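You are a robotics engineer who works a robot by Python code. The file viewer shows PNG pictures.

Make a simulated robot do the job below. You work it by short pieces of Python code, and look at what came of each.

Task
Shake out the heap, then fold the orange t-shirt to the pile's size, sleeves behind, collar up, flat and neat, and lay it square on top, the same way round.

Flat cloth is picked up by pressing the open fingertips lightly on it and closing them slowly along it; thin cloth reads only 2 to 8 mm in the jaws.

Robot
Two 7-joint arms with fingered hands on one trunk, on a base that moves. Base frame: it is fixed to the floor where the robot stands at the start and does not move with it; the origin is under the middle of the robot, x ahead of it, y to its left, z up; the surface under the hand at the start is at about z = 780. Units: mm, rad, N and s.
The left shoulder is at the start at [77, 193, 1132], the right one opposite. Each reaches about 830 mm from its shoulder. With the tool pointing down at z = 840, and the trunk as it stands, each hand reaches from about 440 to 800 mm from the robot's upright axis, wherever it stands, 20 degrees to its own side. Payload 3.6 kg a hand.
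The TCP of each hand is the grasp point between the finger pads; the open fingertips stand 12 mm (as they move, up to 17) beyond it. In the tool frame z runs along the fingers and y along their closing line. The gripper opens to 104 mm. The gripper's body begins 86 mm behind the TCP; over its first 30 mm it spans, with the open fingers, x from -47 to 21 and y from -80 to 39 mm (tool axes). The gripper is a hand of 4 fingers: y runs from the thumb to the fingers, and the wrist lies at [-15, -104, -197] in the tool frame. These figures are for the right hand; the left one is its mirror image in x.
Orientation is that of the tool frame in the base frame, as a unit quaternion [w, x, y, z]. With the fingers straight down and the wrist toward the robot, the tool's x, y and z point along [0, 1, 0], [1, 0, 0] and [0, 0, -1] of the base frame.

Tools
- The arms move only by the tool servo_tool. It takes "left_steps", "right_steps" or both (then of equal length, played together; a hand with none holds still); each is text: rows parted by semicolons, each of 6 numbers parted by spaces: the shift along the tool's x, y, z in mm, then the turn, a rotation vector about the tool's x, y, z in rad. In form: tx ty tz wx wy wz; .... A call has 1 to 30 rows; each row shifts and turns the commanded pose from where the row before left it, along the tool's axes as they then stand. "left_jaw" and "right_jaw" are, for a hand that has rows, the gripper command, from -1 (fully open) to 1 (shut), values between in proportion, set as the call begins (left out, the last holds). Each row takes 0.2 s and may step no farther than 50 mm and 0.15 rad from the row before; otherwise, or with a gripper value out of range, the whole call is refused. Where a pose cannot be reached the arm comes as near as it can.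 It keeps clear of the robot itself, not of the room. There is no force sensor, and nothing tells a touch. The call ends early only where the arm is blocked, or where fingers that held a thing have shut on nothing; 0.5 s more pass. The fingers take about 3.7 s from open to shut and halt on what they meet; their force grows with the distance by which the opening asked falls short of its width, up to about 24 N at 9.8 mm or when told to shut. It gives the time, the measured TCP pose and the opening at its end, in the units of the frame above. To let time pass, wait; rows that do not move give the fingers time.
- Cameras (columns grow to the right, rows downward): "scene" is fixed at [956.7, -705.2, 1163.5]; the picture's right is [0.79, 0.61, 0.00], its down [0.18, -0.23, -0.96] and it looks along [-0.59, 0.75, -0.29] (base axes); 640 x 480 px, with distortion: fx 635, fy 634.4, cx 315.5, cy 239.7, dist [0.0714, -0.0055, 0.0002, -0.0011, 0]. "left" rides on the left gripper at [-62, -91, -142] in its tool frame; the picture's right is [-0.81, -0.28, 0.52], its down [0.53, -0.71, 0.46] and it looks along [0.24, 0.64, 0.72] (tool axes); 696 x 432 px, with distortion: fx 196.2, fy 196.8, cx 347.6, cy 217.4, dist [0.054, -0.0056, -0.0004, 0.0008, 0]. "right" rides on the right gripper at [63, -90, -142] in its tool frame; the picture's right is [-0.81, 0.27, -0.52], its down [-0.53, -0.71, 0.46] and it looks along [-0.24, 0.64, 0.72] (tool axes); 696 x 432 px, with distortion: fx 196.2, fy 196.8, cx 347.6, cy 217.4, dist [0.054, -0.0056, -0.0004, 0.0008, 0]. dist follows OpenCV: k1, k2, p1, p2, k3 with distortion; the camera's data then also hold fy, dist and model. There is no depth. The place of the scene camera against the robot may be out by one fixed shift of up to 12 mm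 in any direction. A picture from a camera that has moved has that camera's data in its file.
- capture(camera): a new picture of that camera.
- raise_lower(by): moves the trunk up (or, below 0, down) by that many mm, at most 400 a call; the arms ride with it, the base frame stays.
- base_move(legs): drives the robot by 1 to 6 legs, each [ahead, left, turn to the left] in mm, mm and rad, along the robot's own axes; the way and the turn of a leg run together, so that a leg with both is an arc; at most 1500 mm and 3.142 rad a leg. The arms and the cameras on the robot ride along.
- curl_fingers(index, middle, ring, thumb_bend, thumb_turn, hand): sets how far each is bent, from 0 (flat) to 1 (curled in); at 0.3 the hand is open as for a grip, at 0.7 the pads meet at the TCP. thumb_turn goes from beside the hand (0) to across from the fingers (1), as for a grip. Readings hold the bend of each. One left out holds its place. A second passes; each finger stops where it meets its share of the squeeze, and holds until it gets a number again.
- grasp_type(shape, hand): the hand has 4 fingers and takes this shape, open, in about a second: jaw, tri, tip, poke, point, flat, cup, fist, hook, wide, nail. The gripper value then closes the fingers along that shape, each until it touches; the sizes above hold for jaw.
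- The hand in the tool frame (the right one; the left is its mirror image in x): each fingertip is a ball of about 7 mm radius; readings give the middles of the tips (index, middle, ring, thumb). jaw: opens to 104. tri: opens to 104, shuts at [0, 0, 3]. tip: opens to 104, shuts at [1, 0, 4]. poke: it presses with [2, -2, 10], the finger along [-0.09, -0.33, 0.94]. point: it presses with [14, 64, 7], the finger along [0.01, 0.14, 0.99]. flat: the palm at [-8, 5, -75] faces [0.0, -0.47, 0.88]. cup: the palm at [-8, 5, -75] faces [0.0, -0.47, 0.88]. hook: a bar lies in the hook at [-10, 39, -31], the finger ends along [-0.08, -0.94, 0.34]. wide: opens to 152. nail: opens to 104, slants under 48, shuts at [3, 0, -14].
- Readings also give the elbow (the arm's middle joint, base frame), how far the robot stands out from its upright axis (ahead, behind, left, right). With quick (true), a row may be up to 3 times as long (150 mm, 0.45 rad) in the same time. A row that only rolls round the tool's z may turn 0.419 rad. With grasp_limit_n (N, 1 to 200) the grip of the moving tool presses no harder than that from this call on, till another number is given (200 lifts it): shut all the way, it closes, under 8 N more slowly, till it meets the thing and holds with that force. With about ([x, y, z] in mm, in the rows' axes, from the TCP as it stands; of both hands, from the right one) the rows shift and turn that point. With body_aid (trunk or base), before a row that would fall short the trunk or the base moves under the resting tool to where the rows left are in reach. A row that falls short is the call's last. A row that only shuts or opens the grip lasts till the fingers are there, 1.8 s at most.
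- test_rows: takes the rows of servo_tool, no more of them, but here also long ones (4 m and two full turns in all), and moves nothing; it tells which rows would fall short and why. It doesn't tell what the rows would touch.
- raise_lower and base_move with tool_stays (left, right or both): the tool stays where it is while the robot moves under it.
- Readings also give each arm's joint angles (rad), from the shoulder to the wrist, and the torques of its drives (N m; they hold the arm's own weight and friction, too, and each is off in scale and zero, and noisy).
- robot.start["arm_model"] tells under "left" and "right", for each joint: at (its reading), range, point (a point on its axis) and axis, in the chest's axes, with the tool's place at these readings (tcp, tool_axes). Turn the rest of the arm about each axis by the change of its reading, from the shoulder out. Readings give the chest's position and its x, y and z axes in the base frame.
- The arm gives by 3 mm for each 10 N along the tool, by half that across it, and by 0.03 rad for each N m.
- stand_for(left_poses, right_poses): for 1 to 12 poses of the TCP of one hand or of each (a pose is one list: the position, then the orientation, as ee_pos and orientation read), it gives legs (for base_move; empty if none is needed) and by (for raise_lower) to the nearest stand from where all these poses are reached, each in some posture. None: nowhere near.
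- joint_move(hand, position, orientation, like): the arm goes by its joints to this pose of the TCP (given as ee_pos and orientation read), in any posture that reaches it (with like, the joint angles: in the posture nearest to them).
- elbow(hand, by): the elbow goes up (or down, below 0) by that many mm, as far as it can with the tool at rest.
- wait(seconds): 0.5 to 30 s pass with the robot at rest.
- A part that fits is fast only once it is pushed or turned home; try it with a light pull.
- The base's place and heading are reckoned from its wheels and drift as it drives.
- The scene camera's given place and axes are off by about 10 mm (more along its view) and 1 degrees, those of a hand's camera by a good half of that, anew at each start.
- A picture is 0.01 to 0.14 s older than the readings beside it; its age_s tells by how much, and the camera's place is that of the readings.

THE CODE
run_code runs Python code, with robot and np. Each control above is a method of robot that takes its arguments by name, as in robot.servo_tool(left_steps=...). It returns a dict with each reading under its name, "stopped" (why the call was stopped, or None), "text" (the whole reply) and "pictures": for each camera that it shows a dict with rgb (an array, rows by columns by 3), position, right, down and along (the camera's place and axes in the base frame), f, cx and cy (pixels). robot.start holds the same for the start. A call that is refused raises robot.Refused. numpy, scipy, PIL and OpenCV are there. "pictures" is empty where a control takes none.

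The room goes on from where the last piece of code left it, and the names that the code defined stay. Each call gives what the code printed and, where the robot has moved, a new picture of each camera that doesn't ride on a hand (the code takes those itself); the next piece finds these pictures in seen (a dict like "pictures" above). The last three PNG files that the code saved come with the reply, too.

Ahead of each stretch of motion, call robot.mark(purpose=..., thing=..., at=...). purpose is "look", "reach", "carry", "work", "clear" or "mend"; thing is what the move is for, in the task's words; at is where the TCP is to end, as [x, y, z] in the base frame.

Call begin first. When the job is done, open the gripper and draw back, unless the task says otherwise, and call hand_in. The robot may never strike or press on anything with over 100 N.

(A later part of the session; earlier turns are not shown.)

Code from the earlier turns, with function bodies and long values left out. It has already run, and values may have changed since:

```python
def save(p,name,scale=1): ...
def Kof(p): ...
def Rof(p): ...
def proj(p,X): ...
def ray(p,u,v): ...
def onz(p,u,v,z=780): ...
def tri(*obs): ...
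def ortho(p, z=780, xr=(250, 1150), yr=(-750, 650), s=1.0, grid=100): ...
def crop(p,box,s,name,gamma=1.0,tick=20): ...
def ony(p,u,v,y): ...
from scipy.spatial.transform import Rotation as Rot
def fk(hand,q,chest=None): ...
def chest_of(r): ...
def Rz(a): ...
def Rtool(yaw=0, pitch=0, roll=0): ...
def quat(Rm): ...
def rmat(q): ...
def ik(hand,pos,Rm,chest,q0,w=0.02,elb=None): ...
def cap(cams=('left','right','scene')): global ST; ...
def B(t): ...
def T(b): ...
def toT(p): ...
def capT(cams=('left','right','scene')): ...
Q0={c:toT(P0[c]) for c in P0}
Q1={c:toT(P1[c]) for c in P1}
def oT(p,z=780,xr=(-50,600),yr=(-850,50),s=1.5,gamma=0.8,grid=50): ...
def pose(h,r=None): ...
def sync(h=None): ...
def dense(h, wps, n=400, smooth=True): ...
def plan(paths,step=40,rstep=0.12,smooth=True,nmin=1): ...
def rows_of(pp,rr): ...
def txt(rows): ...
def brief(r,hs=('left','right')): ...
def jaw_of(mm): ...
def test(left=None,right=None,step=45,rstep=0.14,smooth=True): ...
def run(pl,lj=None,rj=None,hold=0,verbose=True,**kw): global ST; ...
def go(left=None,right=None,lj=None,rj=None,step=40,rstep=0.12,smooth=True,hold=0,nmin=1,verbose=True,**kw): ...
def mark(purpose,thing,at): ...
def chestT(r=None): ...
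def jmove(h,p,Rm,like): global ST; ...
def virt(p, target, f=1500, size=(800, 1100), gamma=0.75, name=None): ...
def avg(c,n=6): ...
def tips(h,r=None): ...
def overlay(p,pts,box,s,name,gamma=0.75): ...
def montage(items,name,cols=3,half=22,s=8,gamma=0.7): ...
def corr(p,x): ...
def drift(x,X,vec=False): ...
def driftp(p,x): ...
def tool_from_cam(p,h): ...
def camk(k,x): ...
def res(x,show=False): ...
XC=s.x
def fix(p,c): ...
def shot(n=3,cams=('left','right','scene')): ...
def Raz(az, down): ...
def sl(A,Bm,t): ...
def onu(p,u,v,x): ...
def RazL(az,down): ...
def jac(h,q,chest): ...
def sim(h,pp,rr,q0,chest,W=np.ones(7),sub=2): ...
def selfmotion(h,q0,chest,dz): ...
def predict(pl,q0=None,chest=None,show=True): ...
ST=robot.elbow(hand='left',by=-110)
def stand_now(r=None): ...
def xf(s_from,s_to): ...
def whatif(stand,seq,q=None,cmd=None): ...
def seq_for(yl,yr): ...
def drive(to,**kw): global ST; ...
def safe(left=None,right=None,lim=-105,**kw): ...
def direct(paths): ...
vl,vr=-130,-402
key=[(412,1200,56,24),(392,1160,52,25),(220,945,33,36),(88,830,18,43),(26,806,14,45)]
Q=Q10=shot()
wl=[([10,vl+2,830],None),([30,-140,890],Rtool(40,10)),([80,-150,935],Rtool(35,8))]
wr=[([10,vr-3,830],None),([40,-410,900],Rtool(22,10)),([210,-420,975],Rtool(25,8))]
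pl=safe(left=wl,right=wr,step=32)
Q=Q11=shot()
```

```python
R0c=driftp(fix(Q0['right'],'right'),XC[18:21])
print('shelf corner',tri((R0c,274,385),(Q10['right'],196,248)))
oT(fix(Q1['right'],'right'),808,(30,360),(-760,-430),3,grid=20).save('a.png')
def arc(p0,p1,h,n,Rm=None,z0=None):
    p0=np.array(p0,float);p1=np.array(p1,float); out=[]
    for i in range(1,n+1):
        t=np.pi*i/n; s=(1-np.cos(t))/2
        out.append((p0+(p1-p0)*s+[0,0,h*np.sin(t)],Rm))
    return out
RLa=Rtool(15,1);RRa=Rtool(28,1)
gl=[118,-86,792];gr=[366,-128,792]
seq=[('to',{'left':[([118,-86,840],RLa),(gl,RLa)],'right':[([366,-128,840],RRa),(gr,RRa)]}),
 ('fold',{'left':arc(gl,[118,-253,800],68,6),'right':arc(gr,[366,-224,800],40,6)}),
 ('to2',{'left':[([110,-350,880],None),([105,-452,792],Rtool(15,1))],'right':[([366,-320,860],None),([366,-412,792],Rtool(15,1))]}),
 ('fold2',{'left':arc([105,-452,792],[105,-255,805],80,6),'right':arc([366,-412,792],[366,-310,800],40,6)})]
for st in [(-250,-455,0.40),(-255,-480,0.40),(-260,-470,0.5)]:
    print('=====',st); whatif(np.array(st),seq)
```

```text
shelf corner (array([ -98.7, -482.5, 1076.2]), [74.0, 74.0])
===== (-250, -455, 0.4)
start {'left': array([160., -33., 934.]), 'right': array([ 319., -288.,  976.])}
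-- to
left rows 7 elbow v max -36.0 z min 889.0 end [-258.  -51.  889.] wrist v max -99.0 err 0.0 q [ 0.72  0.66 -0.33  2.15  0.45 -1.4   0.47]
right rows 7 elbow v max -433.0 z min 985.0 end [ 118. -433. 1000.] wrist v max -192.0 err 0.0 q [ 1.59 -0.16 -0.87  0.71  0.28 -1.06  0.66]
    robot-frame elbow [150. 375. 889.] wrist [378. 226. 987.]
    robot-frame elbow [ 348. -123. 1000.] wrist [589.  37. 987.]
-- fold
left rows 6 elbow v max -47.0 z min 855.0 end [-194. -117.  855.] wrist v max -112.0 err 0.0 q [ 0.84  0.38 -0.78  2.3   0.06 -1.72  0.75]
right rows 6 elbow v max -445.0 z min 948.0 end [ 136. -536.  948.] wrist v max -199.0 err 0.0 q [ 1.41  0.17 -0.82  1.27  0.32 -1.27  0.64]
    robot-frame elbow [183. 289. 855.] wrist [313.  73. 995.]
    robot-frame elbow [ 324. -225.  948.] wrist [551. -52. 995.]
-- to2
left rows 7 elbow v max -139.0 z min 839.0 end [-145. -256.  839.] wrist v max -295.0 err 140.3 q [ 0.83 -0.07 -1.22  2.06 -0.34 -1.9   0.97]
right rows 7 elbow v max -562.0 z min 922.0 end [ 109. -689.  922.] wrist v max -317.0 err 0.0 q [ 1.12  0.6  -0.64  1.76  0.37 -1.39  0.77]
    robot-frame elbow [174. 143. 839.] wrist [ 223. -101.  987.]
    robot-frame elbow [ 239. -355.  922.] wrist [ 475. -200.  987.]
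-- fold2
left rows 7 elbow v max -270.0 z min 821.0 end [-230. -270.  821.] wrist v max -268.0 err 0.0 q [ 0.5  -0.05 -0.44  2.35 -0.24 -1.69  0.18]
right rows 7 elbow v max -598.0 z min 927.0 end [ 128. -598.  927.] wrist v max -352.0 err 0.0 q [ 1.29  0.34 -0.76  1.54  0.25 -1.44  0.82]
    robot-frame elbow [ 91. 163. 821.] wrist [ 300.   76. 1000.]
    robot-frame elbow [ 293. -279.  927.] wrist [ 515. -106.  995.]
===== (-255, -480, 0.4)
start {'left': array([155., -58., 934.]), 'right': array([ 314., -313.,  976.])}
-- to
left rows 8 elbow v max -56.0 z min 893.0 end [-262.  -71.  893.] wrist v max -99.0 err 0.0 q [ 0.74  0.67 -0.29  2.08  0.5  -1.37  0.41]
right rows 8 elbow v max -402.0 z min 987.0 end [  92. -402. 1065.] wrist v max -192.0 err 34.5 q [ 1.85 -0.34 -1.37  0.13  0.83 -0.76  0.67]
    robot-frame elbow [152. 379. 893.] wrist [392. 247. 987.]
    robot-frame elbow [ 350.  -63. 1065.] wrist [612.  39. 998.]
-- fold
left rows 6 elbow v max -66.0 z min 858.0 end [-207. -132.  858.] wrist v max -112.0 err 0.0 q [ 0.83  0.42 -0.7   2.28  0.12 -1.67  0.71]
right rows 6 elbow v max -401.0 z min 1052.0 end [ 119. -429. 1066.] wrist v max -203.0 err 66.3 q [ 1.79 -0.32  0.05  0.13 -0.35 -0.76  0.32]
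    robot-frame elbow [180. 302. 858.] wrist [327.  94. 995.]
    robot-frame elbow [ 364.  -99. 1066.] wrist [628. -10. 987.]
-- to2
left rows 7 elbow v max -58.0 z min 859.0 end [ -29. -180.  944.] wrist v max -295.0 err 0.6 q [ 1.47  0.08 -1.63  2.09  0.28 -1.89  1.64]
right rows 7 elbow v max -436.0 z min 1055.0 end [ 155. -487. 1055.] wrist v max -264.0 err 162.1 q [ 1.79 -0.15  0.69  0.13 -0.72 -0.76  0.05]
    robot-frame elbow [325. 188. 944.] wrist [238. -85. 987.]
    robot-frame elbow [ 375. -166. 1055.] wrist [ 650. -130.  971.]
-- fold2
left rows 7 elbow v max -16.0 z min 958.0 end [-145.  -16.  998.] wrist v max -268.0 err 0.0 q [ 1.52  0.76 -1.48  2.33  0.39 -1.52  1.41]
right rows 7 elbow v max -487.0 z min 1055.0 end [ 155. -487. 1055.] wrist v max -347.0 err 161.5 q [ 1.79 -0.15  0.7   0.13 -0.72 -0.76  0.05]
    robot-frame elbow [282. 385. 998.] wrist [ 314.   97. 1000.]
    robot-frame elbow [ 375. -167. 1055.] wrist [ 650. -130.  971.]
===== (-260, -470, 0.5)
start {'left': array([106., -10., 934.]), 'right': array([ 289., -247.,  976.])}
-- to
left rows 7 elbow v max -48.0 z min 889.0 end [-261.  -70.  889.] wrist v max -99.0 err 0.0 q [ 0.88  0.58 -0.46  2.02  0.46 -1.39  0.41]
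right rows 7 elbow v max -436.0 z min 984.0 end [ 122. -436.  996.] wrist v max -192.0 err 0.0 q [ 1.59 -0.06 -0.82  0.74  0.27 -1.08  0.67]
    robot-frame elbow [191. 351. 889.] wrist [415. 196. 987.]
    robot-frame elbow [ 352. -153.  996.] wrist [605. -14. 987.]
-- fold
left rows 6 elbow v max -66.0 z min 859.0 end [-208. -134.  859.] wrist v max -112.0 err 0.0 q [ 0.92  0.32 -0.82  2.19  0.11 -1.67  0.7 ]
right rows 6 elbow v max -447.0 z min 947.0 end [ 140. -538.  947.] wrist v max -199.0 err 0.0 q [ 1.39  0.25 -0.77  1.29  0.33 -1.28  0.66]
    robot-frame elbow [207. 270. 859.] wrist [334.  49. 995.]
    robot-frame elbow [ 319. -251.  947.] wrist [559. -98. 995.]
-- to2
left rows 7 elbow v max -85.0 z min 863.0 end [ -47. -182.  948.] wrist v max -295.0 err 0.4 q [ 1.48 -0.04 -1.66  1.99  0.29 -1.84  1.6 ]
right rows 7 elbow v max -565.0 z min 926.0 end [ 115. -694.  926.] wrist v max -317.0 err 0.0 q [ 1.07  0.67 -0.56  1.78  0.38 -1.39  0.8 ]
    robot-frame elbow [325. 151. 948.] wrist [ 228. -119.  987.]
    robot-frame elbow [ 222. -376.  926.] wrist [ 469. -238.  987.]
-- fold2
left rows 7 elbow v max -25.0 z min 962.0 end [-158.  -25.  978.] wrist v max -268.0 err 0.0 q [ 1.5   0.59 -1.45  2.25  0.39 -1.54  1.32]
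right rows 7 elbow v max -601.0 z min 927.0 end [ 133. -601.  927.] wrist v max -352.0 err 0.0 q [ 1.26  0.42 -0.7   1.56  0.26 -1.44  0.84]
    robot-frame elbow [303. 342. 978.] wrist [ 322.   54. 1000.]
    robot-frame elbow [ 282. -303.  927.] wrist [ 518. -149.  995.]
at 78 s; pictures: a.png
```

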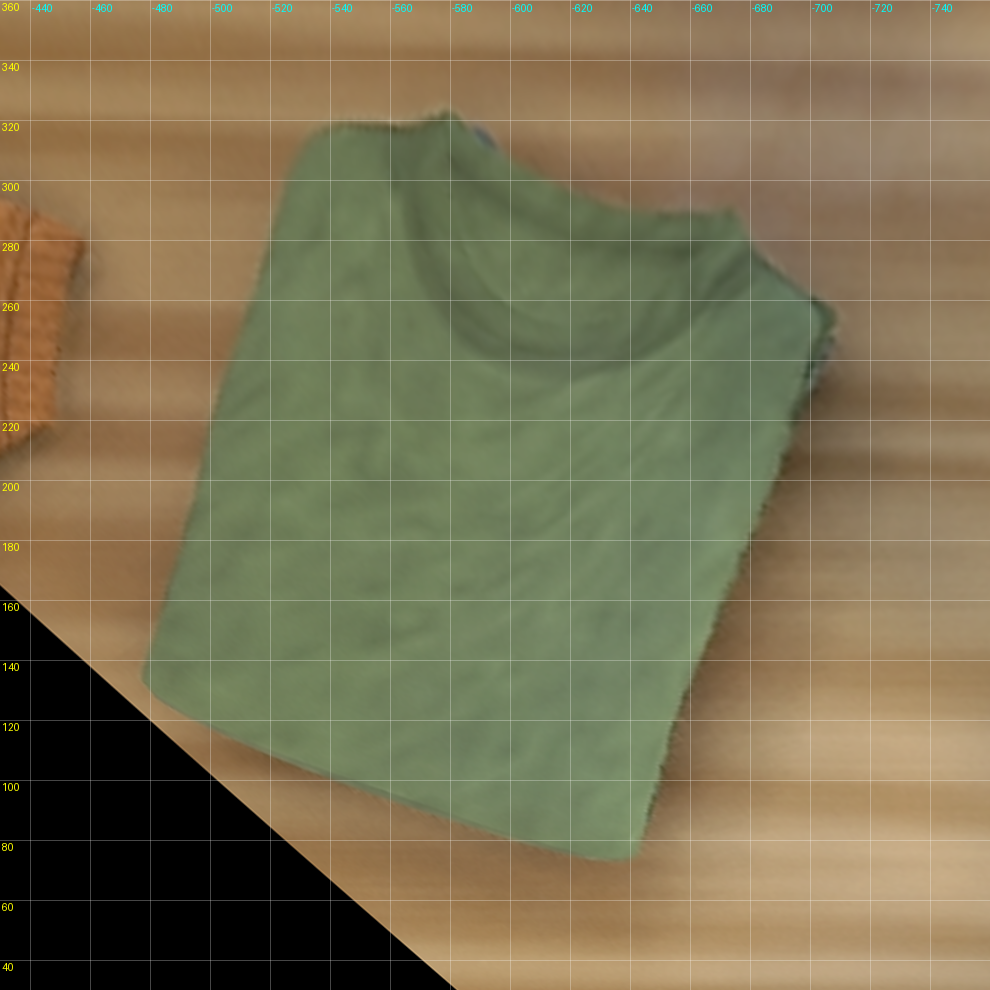

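```python
RLa=Rtool(24,1);RRa=Rtool(30,1)
pl=safe(left=[([72,-108,850],RLa)],right=[([85,-450,880],RRa)],step=32,lim=-88)
mark('reach','orange t-shirt, sleeves',[85,-100,795])
run(pl,lj=30,rj=30)
Q=Q12=shot()
oT(Q['left'],790,(-50,220),(-300,0),4,grid=20).save('a.png')
oT(Q['right'],786,(-50,220),(-550,-250),4,grid=20).save('b.png')
```

```text
left rows 5 elbow v max -104.0 z min 916.0 end [-289. -104.  916.] wrist v max -138.0 err 0.0 q [ 0.95  0.67 -0.25  1.96  0.48 -1.54  0.54]
right rows 5 elbow v max -714.0 z min 914.0 end [ -34. -755.  914.] wrist v max -495.0 err 0.0 q [ 1.17  0.47 -0.75  2.27  0.44 -1.79  0.76]
left T [  71.7 -107.8  849.8] err [-0.3  0.2 -0.2] 0.004 open 31.7 elbow [-290. -101.  918.] q [ 0.96  0.68 -0.26  1.96  0.48 -1.54  0.55]
right T [  84.1 -450.2  880. ] err [-0.9 -0.2 -0. ] 0.002 open 30.5 elbow [ -34. -755.  914.] q [ 1.17  0.47 -0.75  2.27  0.44 -1.79  0.77]
t 79.8 stopped None trunk [-365.0, 171.0]
at 80 s; pictures: scene, a.png, b.png
```

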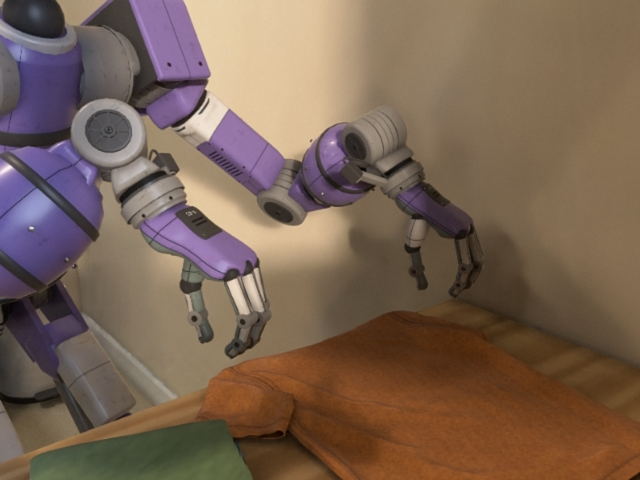

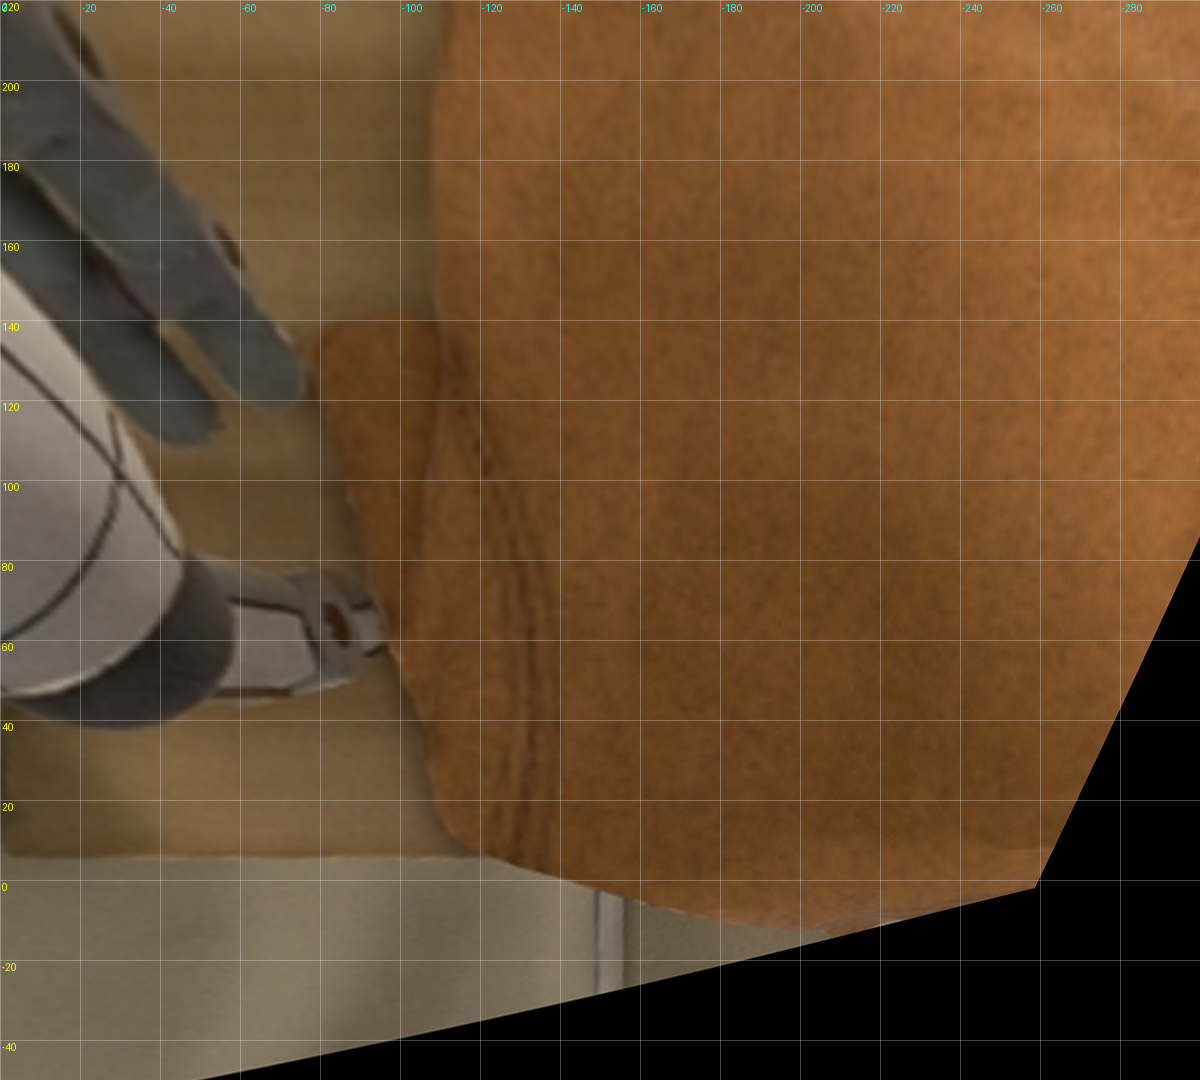

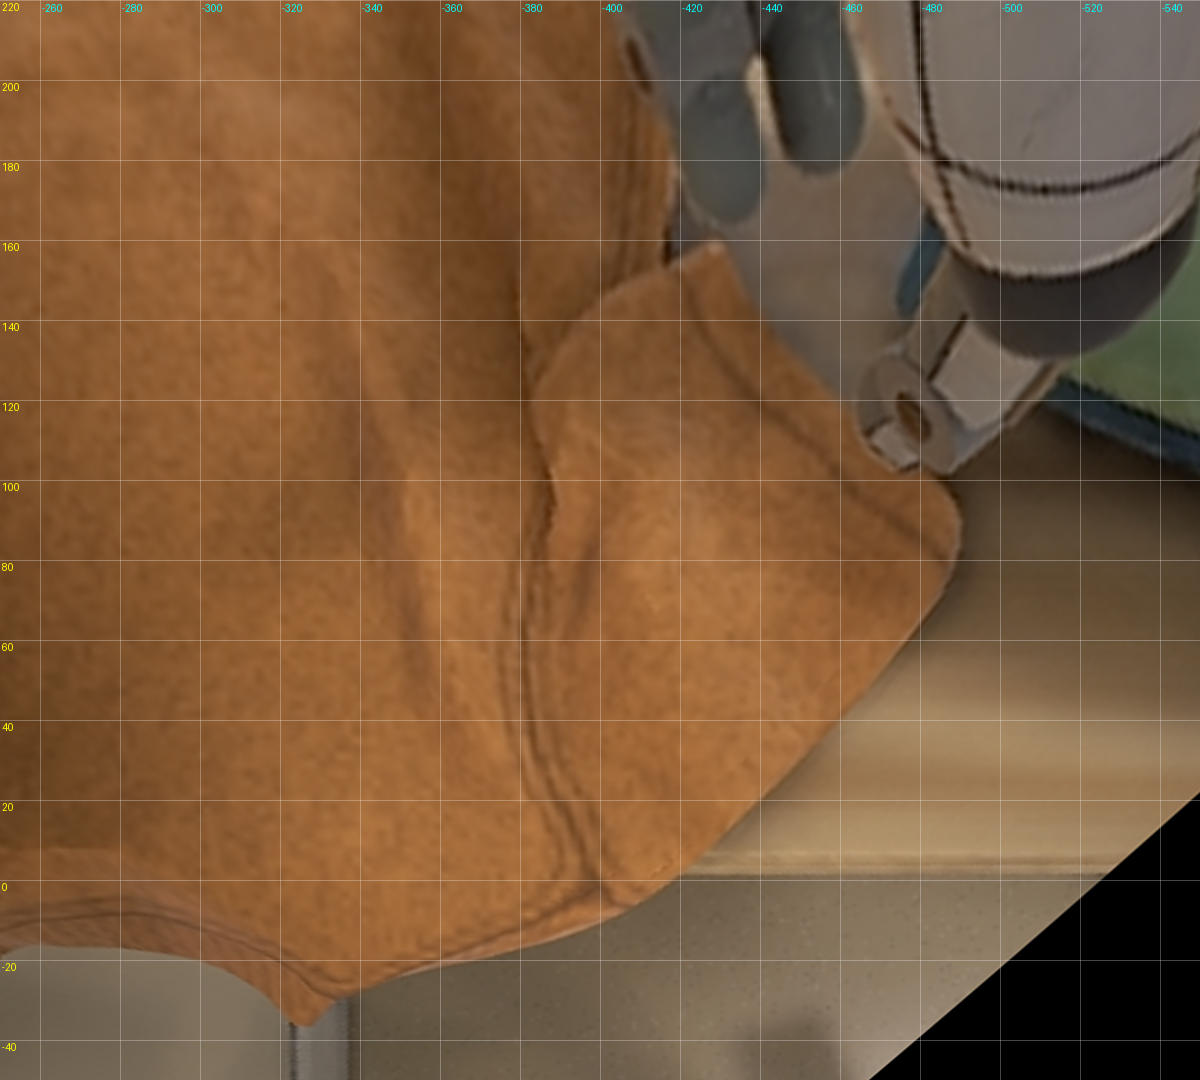

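```python
RLa=Rtool(20,1);RRa=Rtool(40,1)
gl=np.array([76,-103,793.]);gr=np.array([113,-453,792.])
pl=safe(left=[(gl+[0,0,22],RLa),(gl,RLa)],right=[(gr+[0,0,25],RRa),(gr,RRa)],step=22,lim=-85)
run(pl)
print(ST['left_fingertips'],ST['right_fingertips'])
go(left=[(None,None)],right=[(None,None)],lj=0,rj=0)
print(ST['left_fingertips'],ST['right_fingertips'])
Q=shot()
crop(Q['left'],(260,160,480,360),4,'a.png',0.7);crop(Q['right'],(220,160,440,360),4,'b.png',0.7)
```

```text
left rows 5 elbow v max -101.0 z min 906.0 end [-307. -108.  906.] wrist v max -126.0 err 0.0 q [ 0.87  0.67 -0.28  1.86  0.48 -1.34  0.46]
right rows 5 elbow v max -766.0 z min 902.0 end [ -62. -791.  902.] wrist v max -522.0 err 0.0 q [ 1.04  0.57 -0.78  2.07  0.46 -1.37  0.54]
left T [  75.4 -103.5  794.1] err [-0.6 -0.5  1.1] 0.003 open 31.7 elbow [-307. -109.  906.] q [ 0.87  0.67 -0.28  1.86  0.48 -1.35  0.46]
right T [ 112.2 -453.3  793.9] err [-0.8 -0.3  1.9] 0.004 open 30.7 elbow [ -62. -789.  901.] q [ 1.04  0.56 -0.77  2.07  0.46 -1.38  0.54]
t 81.3 stopped None trunk [-365.0, 171.0]
[[-5.9, 22.3, 4.1], [11.3, 21.1, 4.3], [26.9, 23.1, 0.8], [-0.4, -22.9, 3.1]] [[5.6, 22.3, 4.5], [-11.6, 21.5, 4.0], [-26.9, 22.9, 0.6], [0.0, -23.2, 3.5]]
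left T [  75.5 -103.4  794.6] err [-0.5 -0.4  1.6] 0.003 open 0.0 elbow [-307. -109.  906.] q [ 0.87  0.67 -0.28  1.86  0.48 -1.35  0.46]
right T [ 111.8 -453.1  794.3] err [-1.2 -0.1  2.3] 0.004 open 0.0 elbow [ -62. -789.  901.] q [ 1.04  0.56 -0.77  2.07  0.46 -1.38  0.54]
t 83.6 stopped None trunk [-365.0, 171.0]
[[-6.0, 3.3, 4.8], [9.3, 1.8, 5.3], [27.7, -1.1, 0.0], [-1.0, -10.9, 3.7]] [[5.7, 2.6, 4.7], [-11.0, 1.5, 5.0], [-26.9, 5.4, -1.1], [-1.2, -8.2, 3.6]]
at 84 s; pictures: scene, a.png, b.png
```

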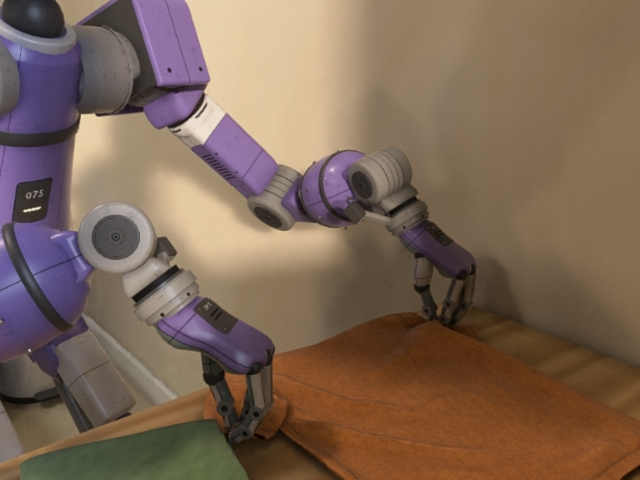

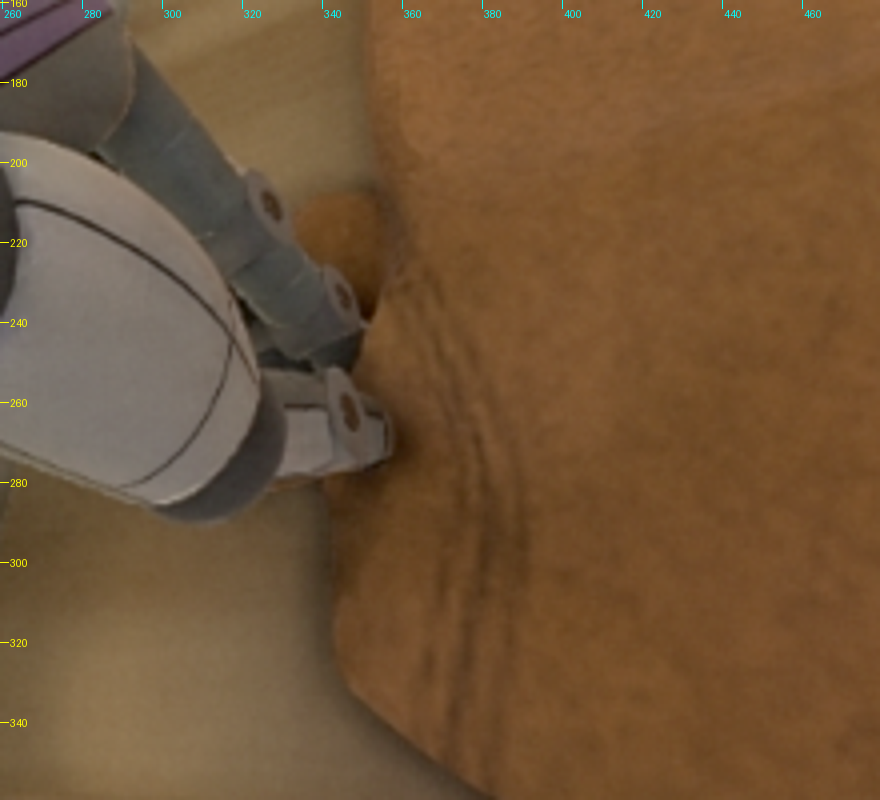

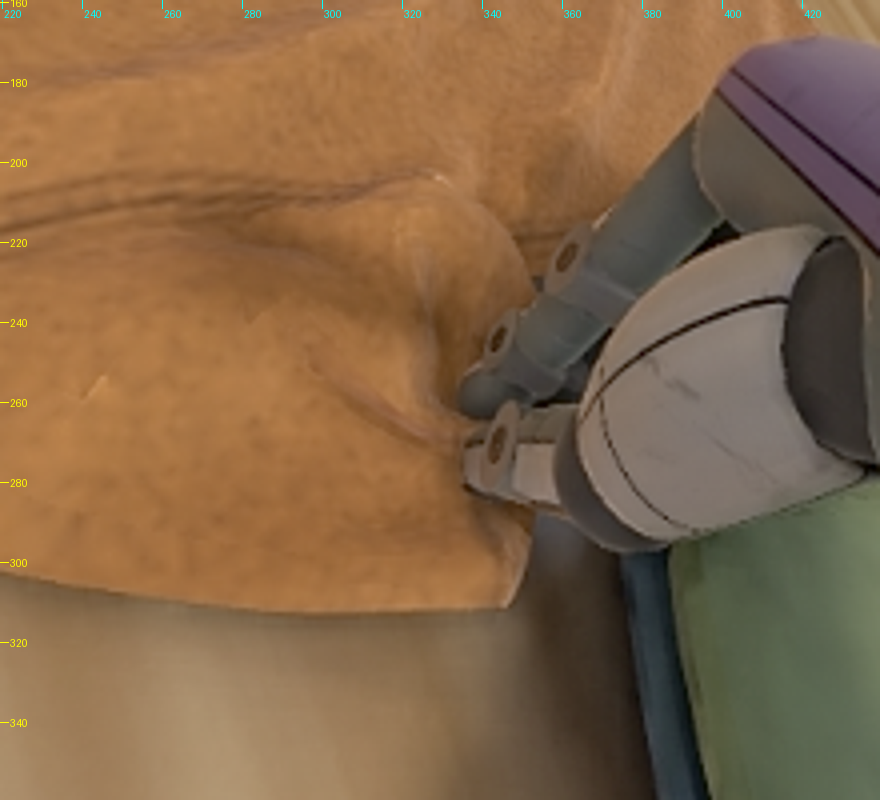

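```python
mark('work','orange t-shirt, fold the sleeves in',[92,-245,802])
wl=[([77,-106,825],None),([80,-118,858],None),([84,-138,885],Rtool(20,1))]
wr=[([108,-449,830],None),([101,-425,868],Rtool(33,1)),([96,-385,890],Rtool(25,1))]
pl=safe(left=wl,right=wr,step=18,lim=-85)
run(pl)
Q=Q13=shot()
save(Q['left'],'l.png',2);save(Q['right'],'r.png',2)
```

```text
left rows 8 elbow v max -101.0 z min 909.0 end [-261. -104.  926.] wrist v max -126.0 err 0.0 q [ 1.07  0.64 -0.31  1.99  0.52 -1.64  0.53]
right rows 8 elbow v max -680.0 z min 904.0 end [ -18. -680.  920.] wrist v max -444.0 err 0.0 q [ 1.29  0.25 -0.84  2.07  0.31 -1.86  0.84]
left T [  83.5 -138.3  885.6] err [-0.5 -0.3  0.6] 0.003 open 0.0 elbow [-260. -105.  926.] q [ 1.07  0.64 -0.31  2.    0.52 -1.65  0.54]
right T [  95.2 -385.1  890.6] err [-0.8 -0.1  0.6] 0.006 open 0.0 elbow [ -17. -681.  921.] q [ 1.29  0.26 -0.84  2.08  0.32 -1.86  0.84]
t 85.8 stopped None trunk [-365.0, 171.0]
at 86 s; pictures: scene, l.png, r.png
```

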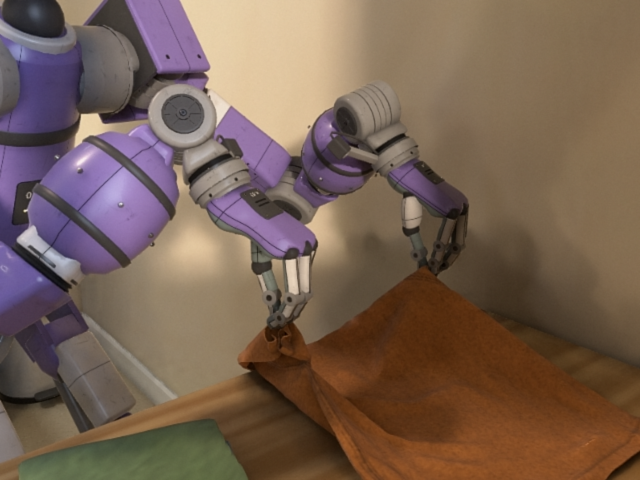

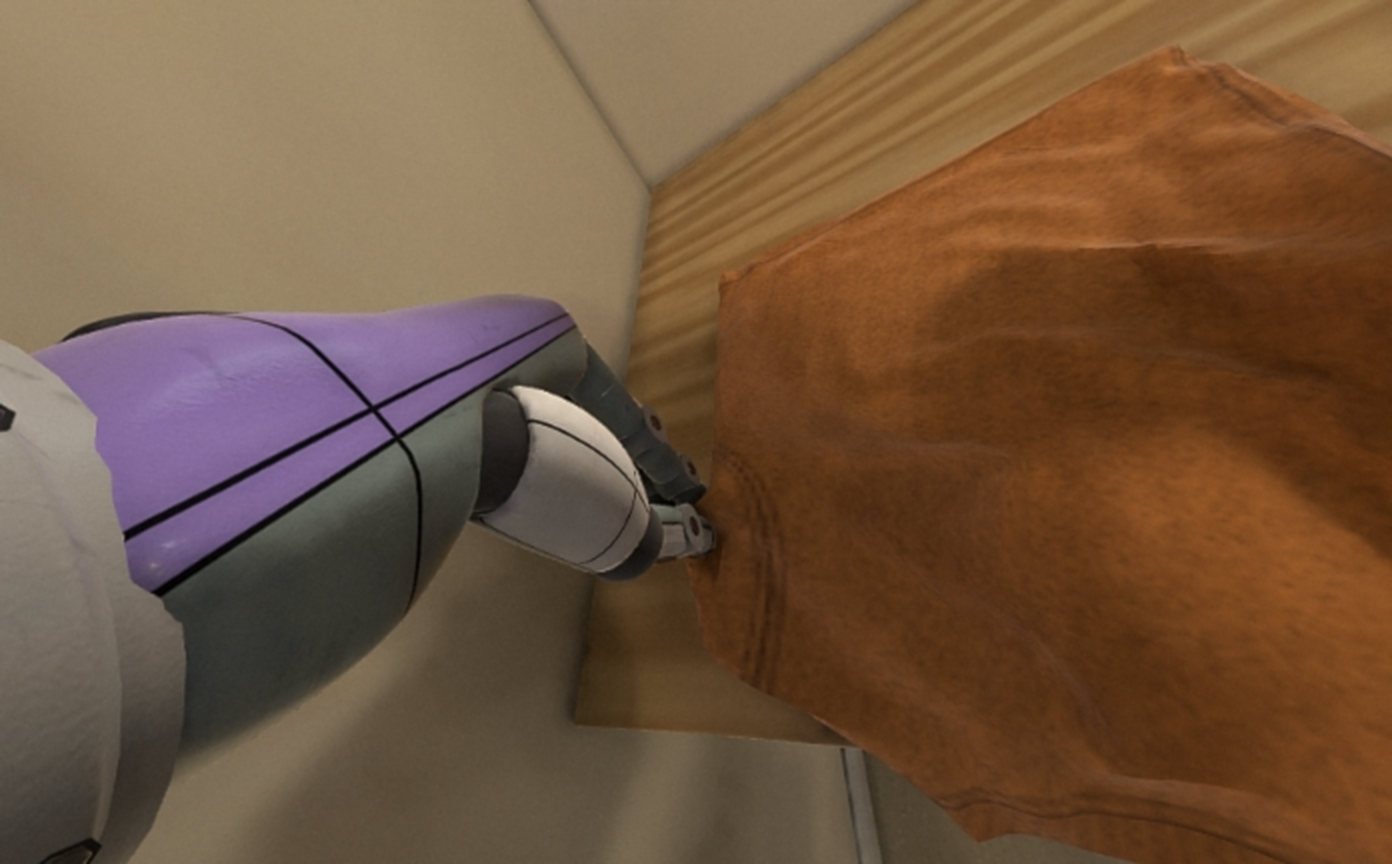

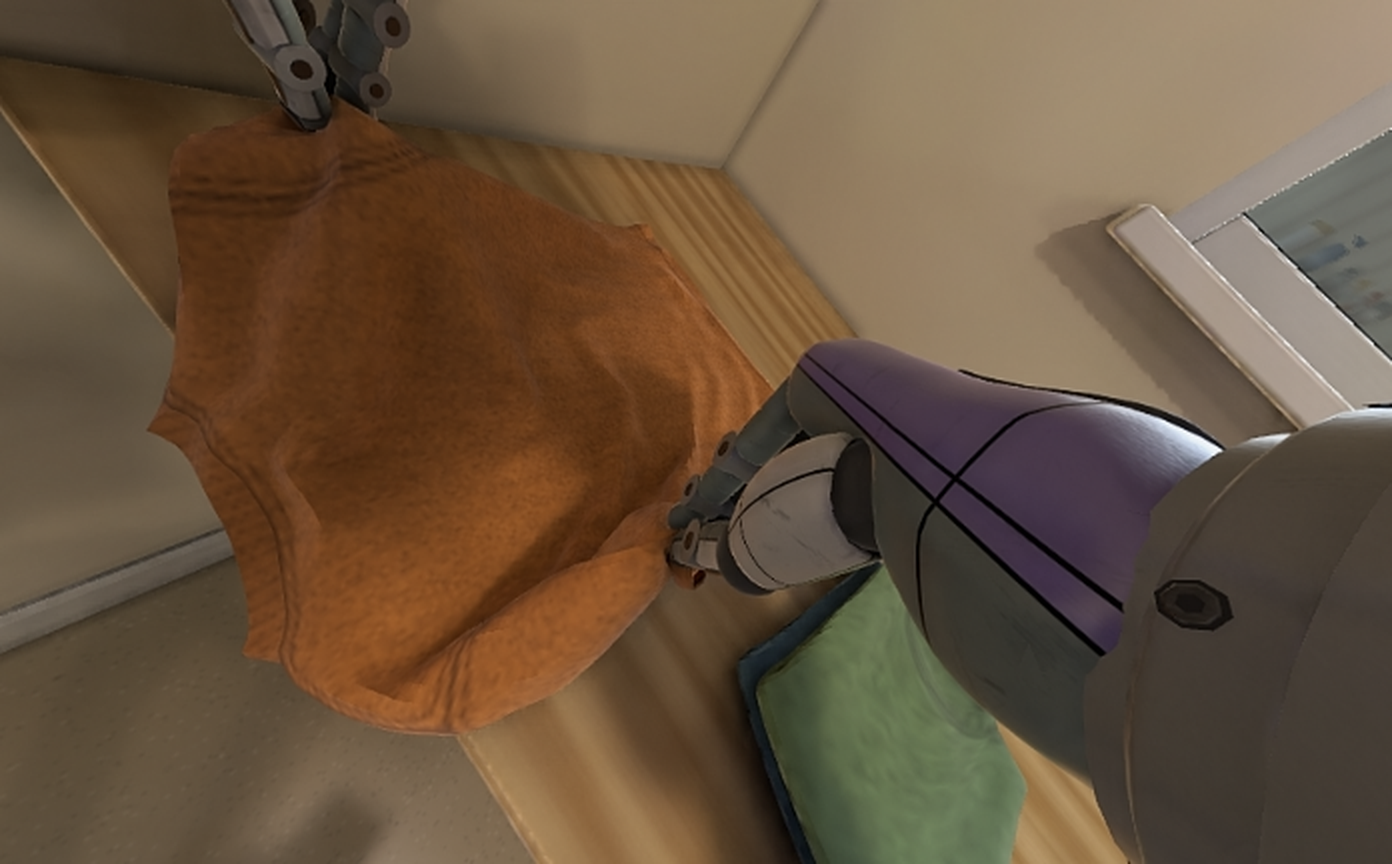

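```python
mark('mend','orange t-shirt, untuck the left sleeve',[82,-175,812])
pl=safe(left=[([84,-163,865],None),([83,-182,832],None),([82,-176,812],None)],step=16,lim=-85)
run(pl)
Q=Q14=shot()
save(Q['left'],'l.png',2);save(Q['right'],'r.png',2); crop(Q['scene'],(330,230,560,400),5,'s.png',0.7)
```

```text
left rows 6 elbow v max -110.0 z min 896.0 end [-282. -129.  896.] wrist v max -174.0 err 0.0 q [ 0.93  0.58 -0.4   1.99  0.36 -1.51  0.61]
left T [  81.9 -176.3  811.7] err [-0.1 -0.3 -0.3] 0.004 open 0.0 elbow [-282. -130.  895.] q [ 0.93  0.58 -0.4   1.99  0.36 -1.51  0.6 ]
t 87.6 stopped None trunk [-365.0, 171.0]
at 88 s; pictures: scene, l.png, r.png, s.png
```

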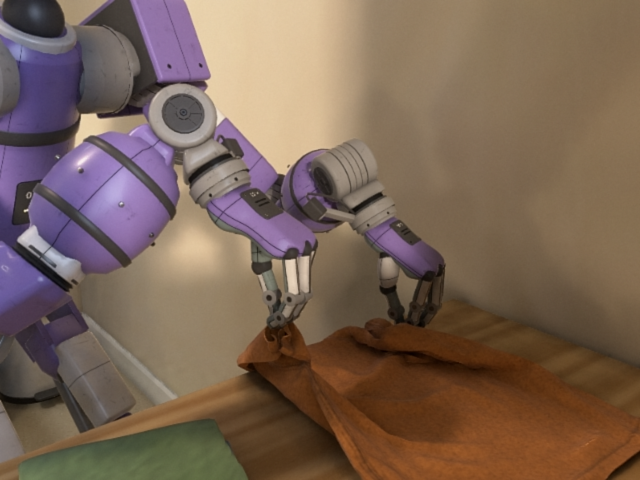

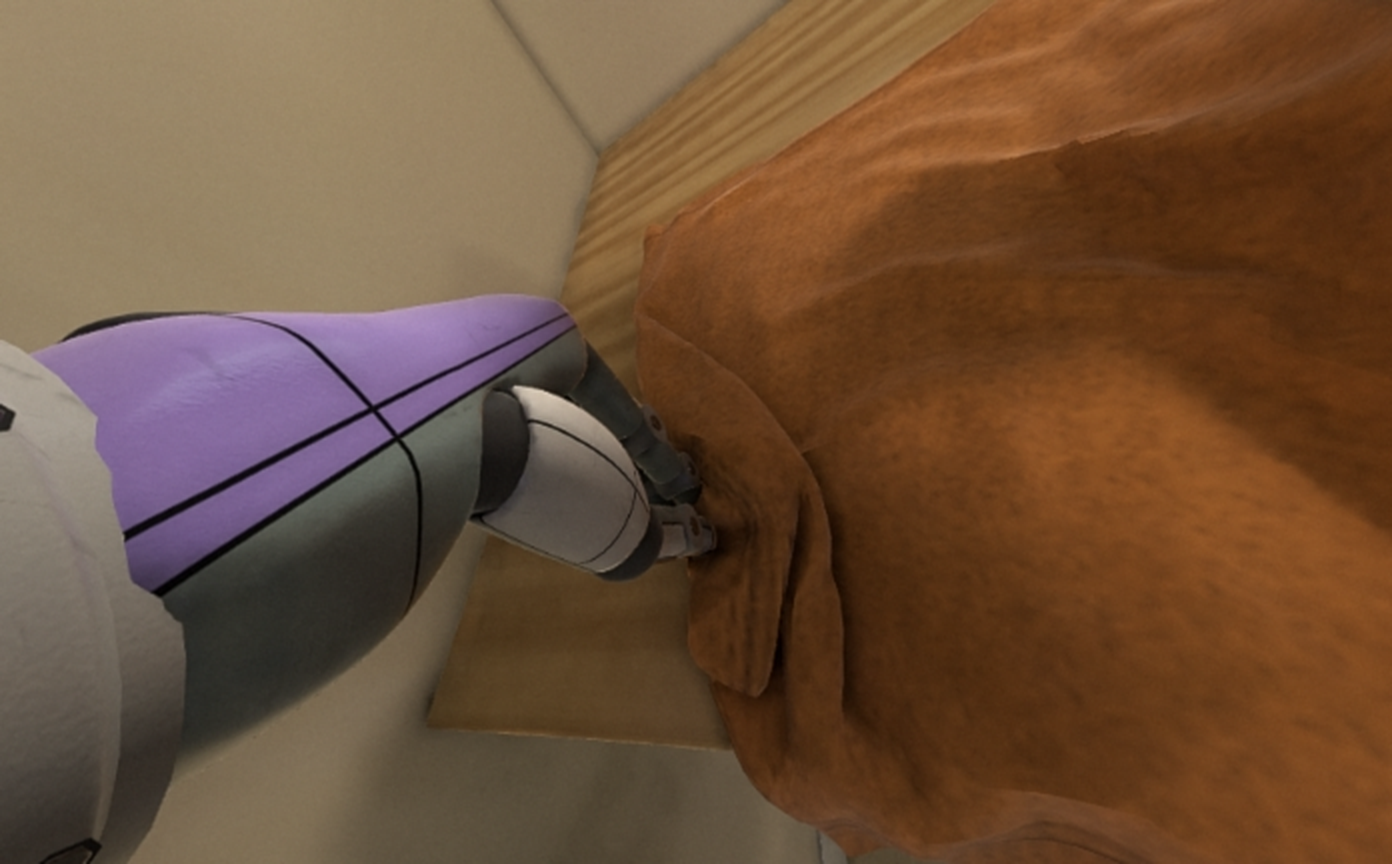

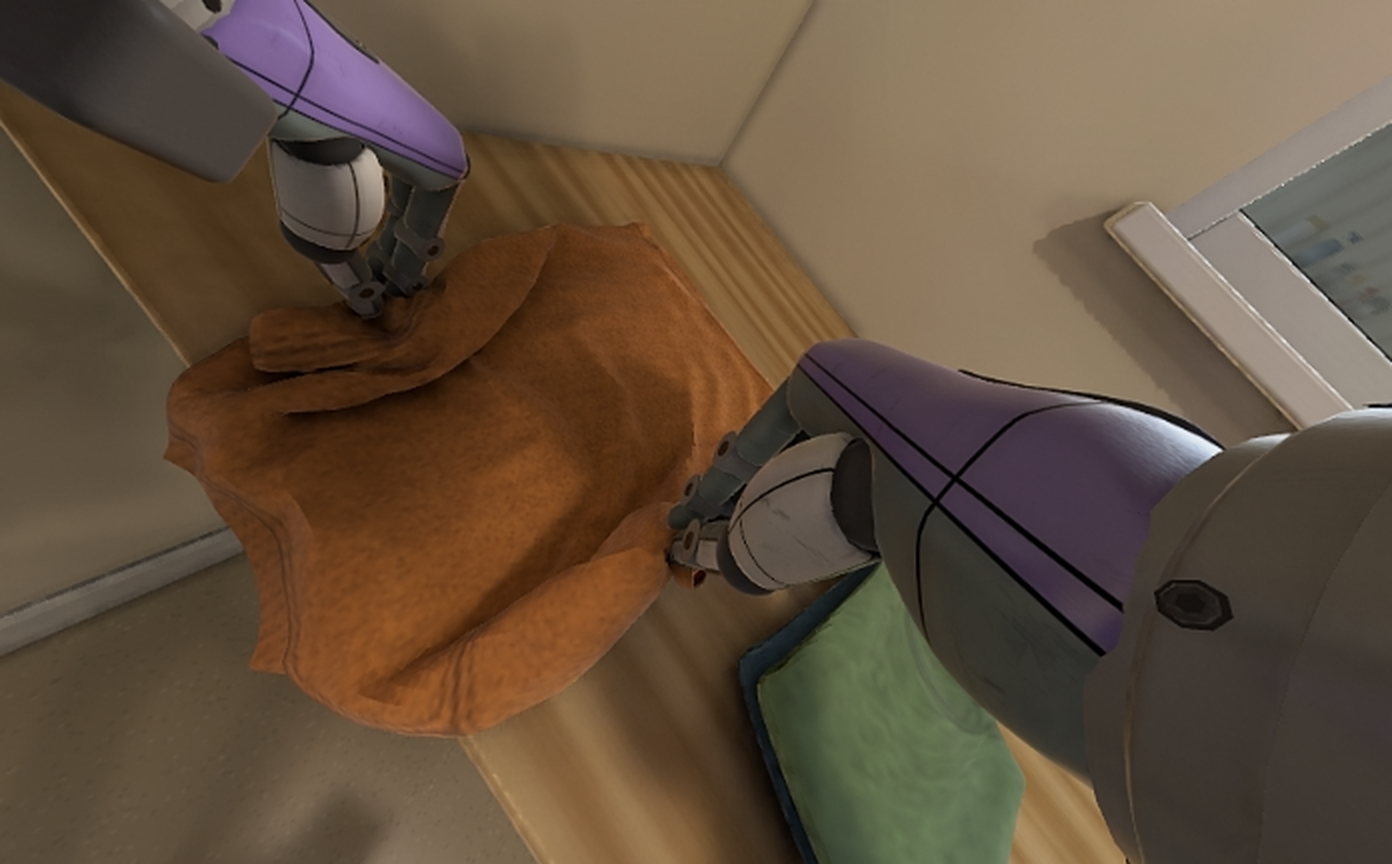

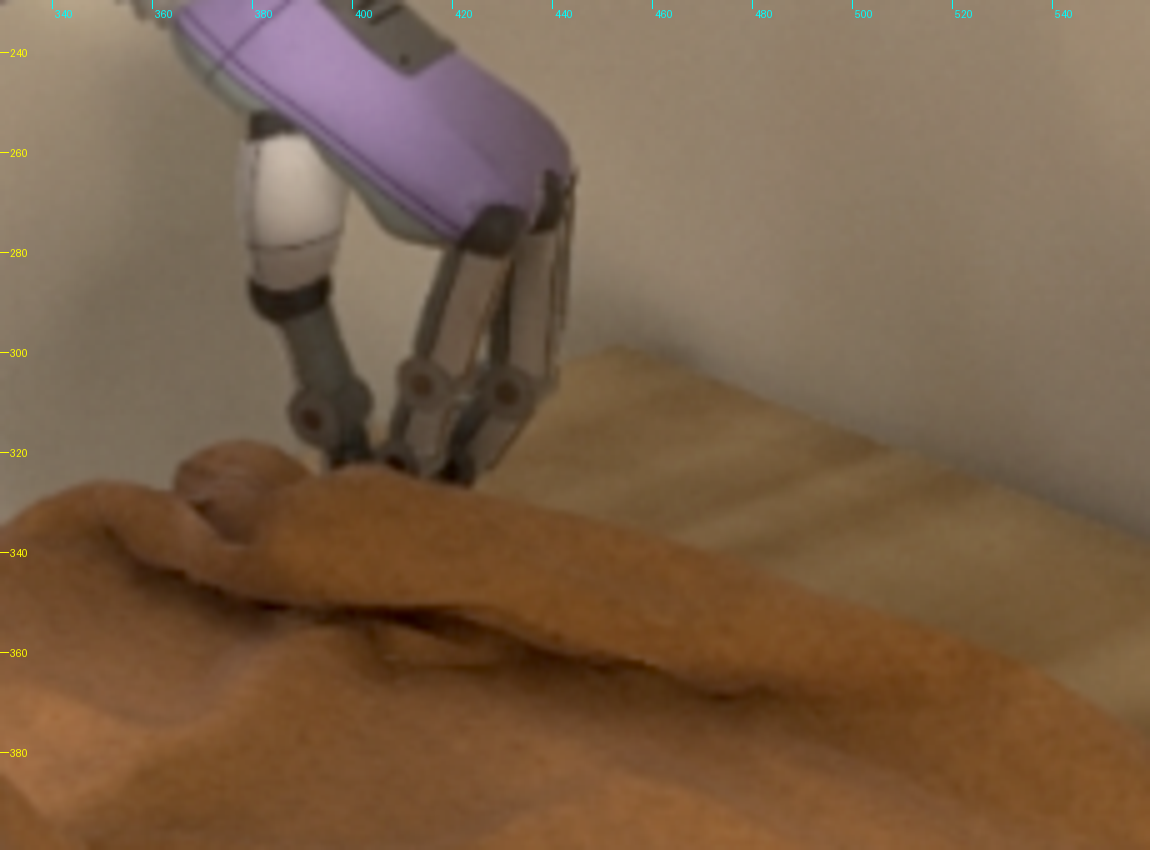

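```python
def Rx(d): return Rot.from_rotvec([np.radians(d),0,0]).as_matrix()
wl=[([83,-156,850],Rx(8)@Rtool(18,1)),([84,-162,882],Rx(25)@Rtool(12,1)),([84,-205,872],Rx(40)@Rtool(5,1)),([84,-250,828],Rx(42)@Rtool(0,1))]
wr=[([100,-415,878],Rtool(40,1)),([104,-440,856],Rtool(58,1)),(None,None),(None,None)]
pl=safe(left=wl,right=wr,step=18,rstep=0.11,lim=-85)
run(pl)
Q=Q15=shot()
save(Q['left'],'l.png',2);save(Q['right'],'r.png',2); crop(Q['scene'],(280,230,560,420),5,'s.png',0.7)
```

```text
left rows 12 elbow v max -112.0 z min 903.0 end [-210. -162.  906.] wrist v max -197.0 err 0.0 q [ 1.17  0.44 -1.02  2.02 -0.17 -1.81  0.35]
right rows 12 elbow v max -704.0 z min 919.0 end [ -32. -785.  927.] wrist v max -466.0 err 0.0 q [ 1.18  0.57 -0.71  2.09  0.78 -1.43  0.26]
left T [  84.5 -250.5  828. ] err [ 0.5 -0.5  0. ] 0.004 open 0.0 elbow [-210. -162.  905.] q [ 1.17  0.44 -1.02  2.02 -0.17 -1.81  0.35]
right T [ 103.3 -440.3  856.6] err [-0.7 -0.3  0.6] 0.008 open 0.0 elbow [ -33. -783.  925.] q [ 1.17  0.56 -0.7   2.1   0.77 -1.44  0.26]
t 90.5 stopped None trunk [-365.0, 171.0]
at 91 s; pictures: scene, l.png, r.png, s.png
```

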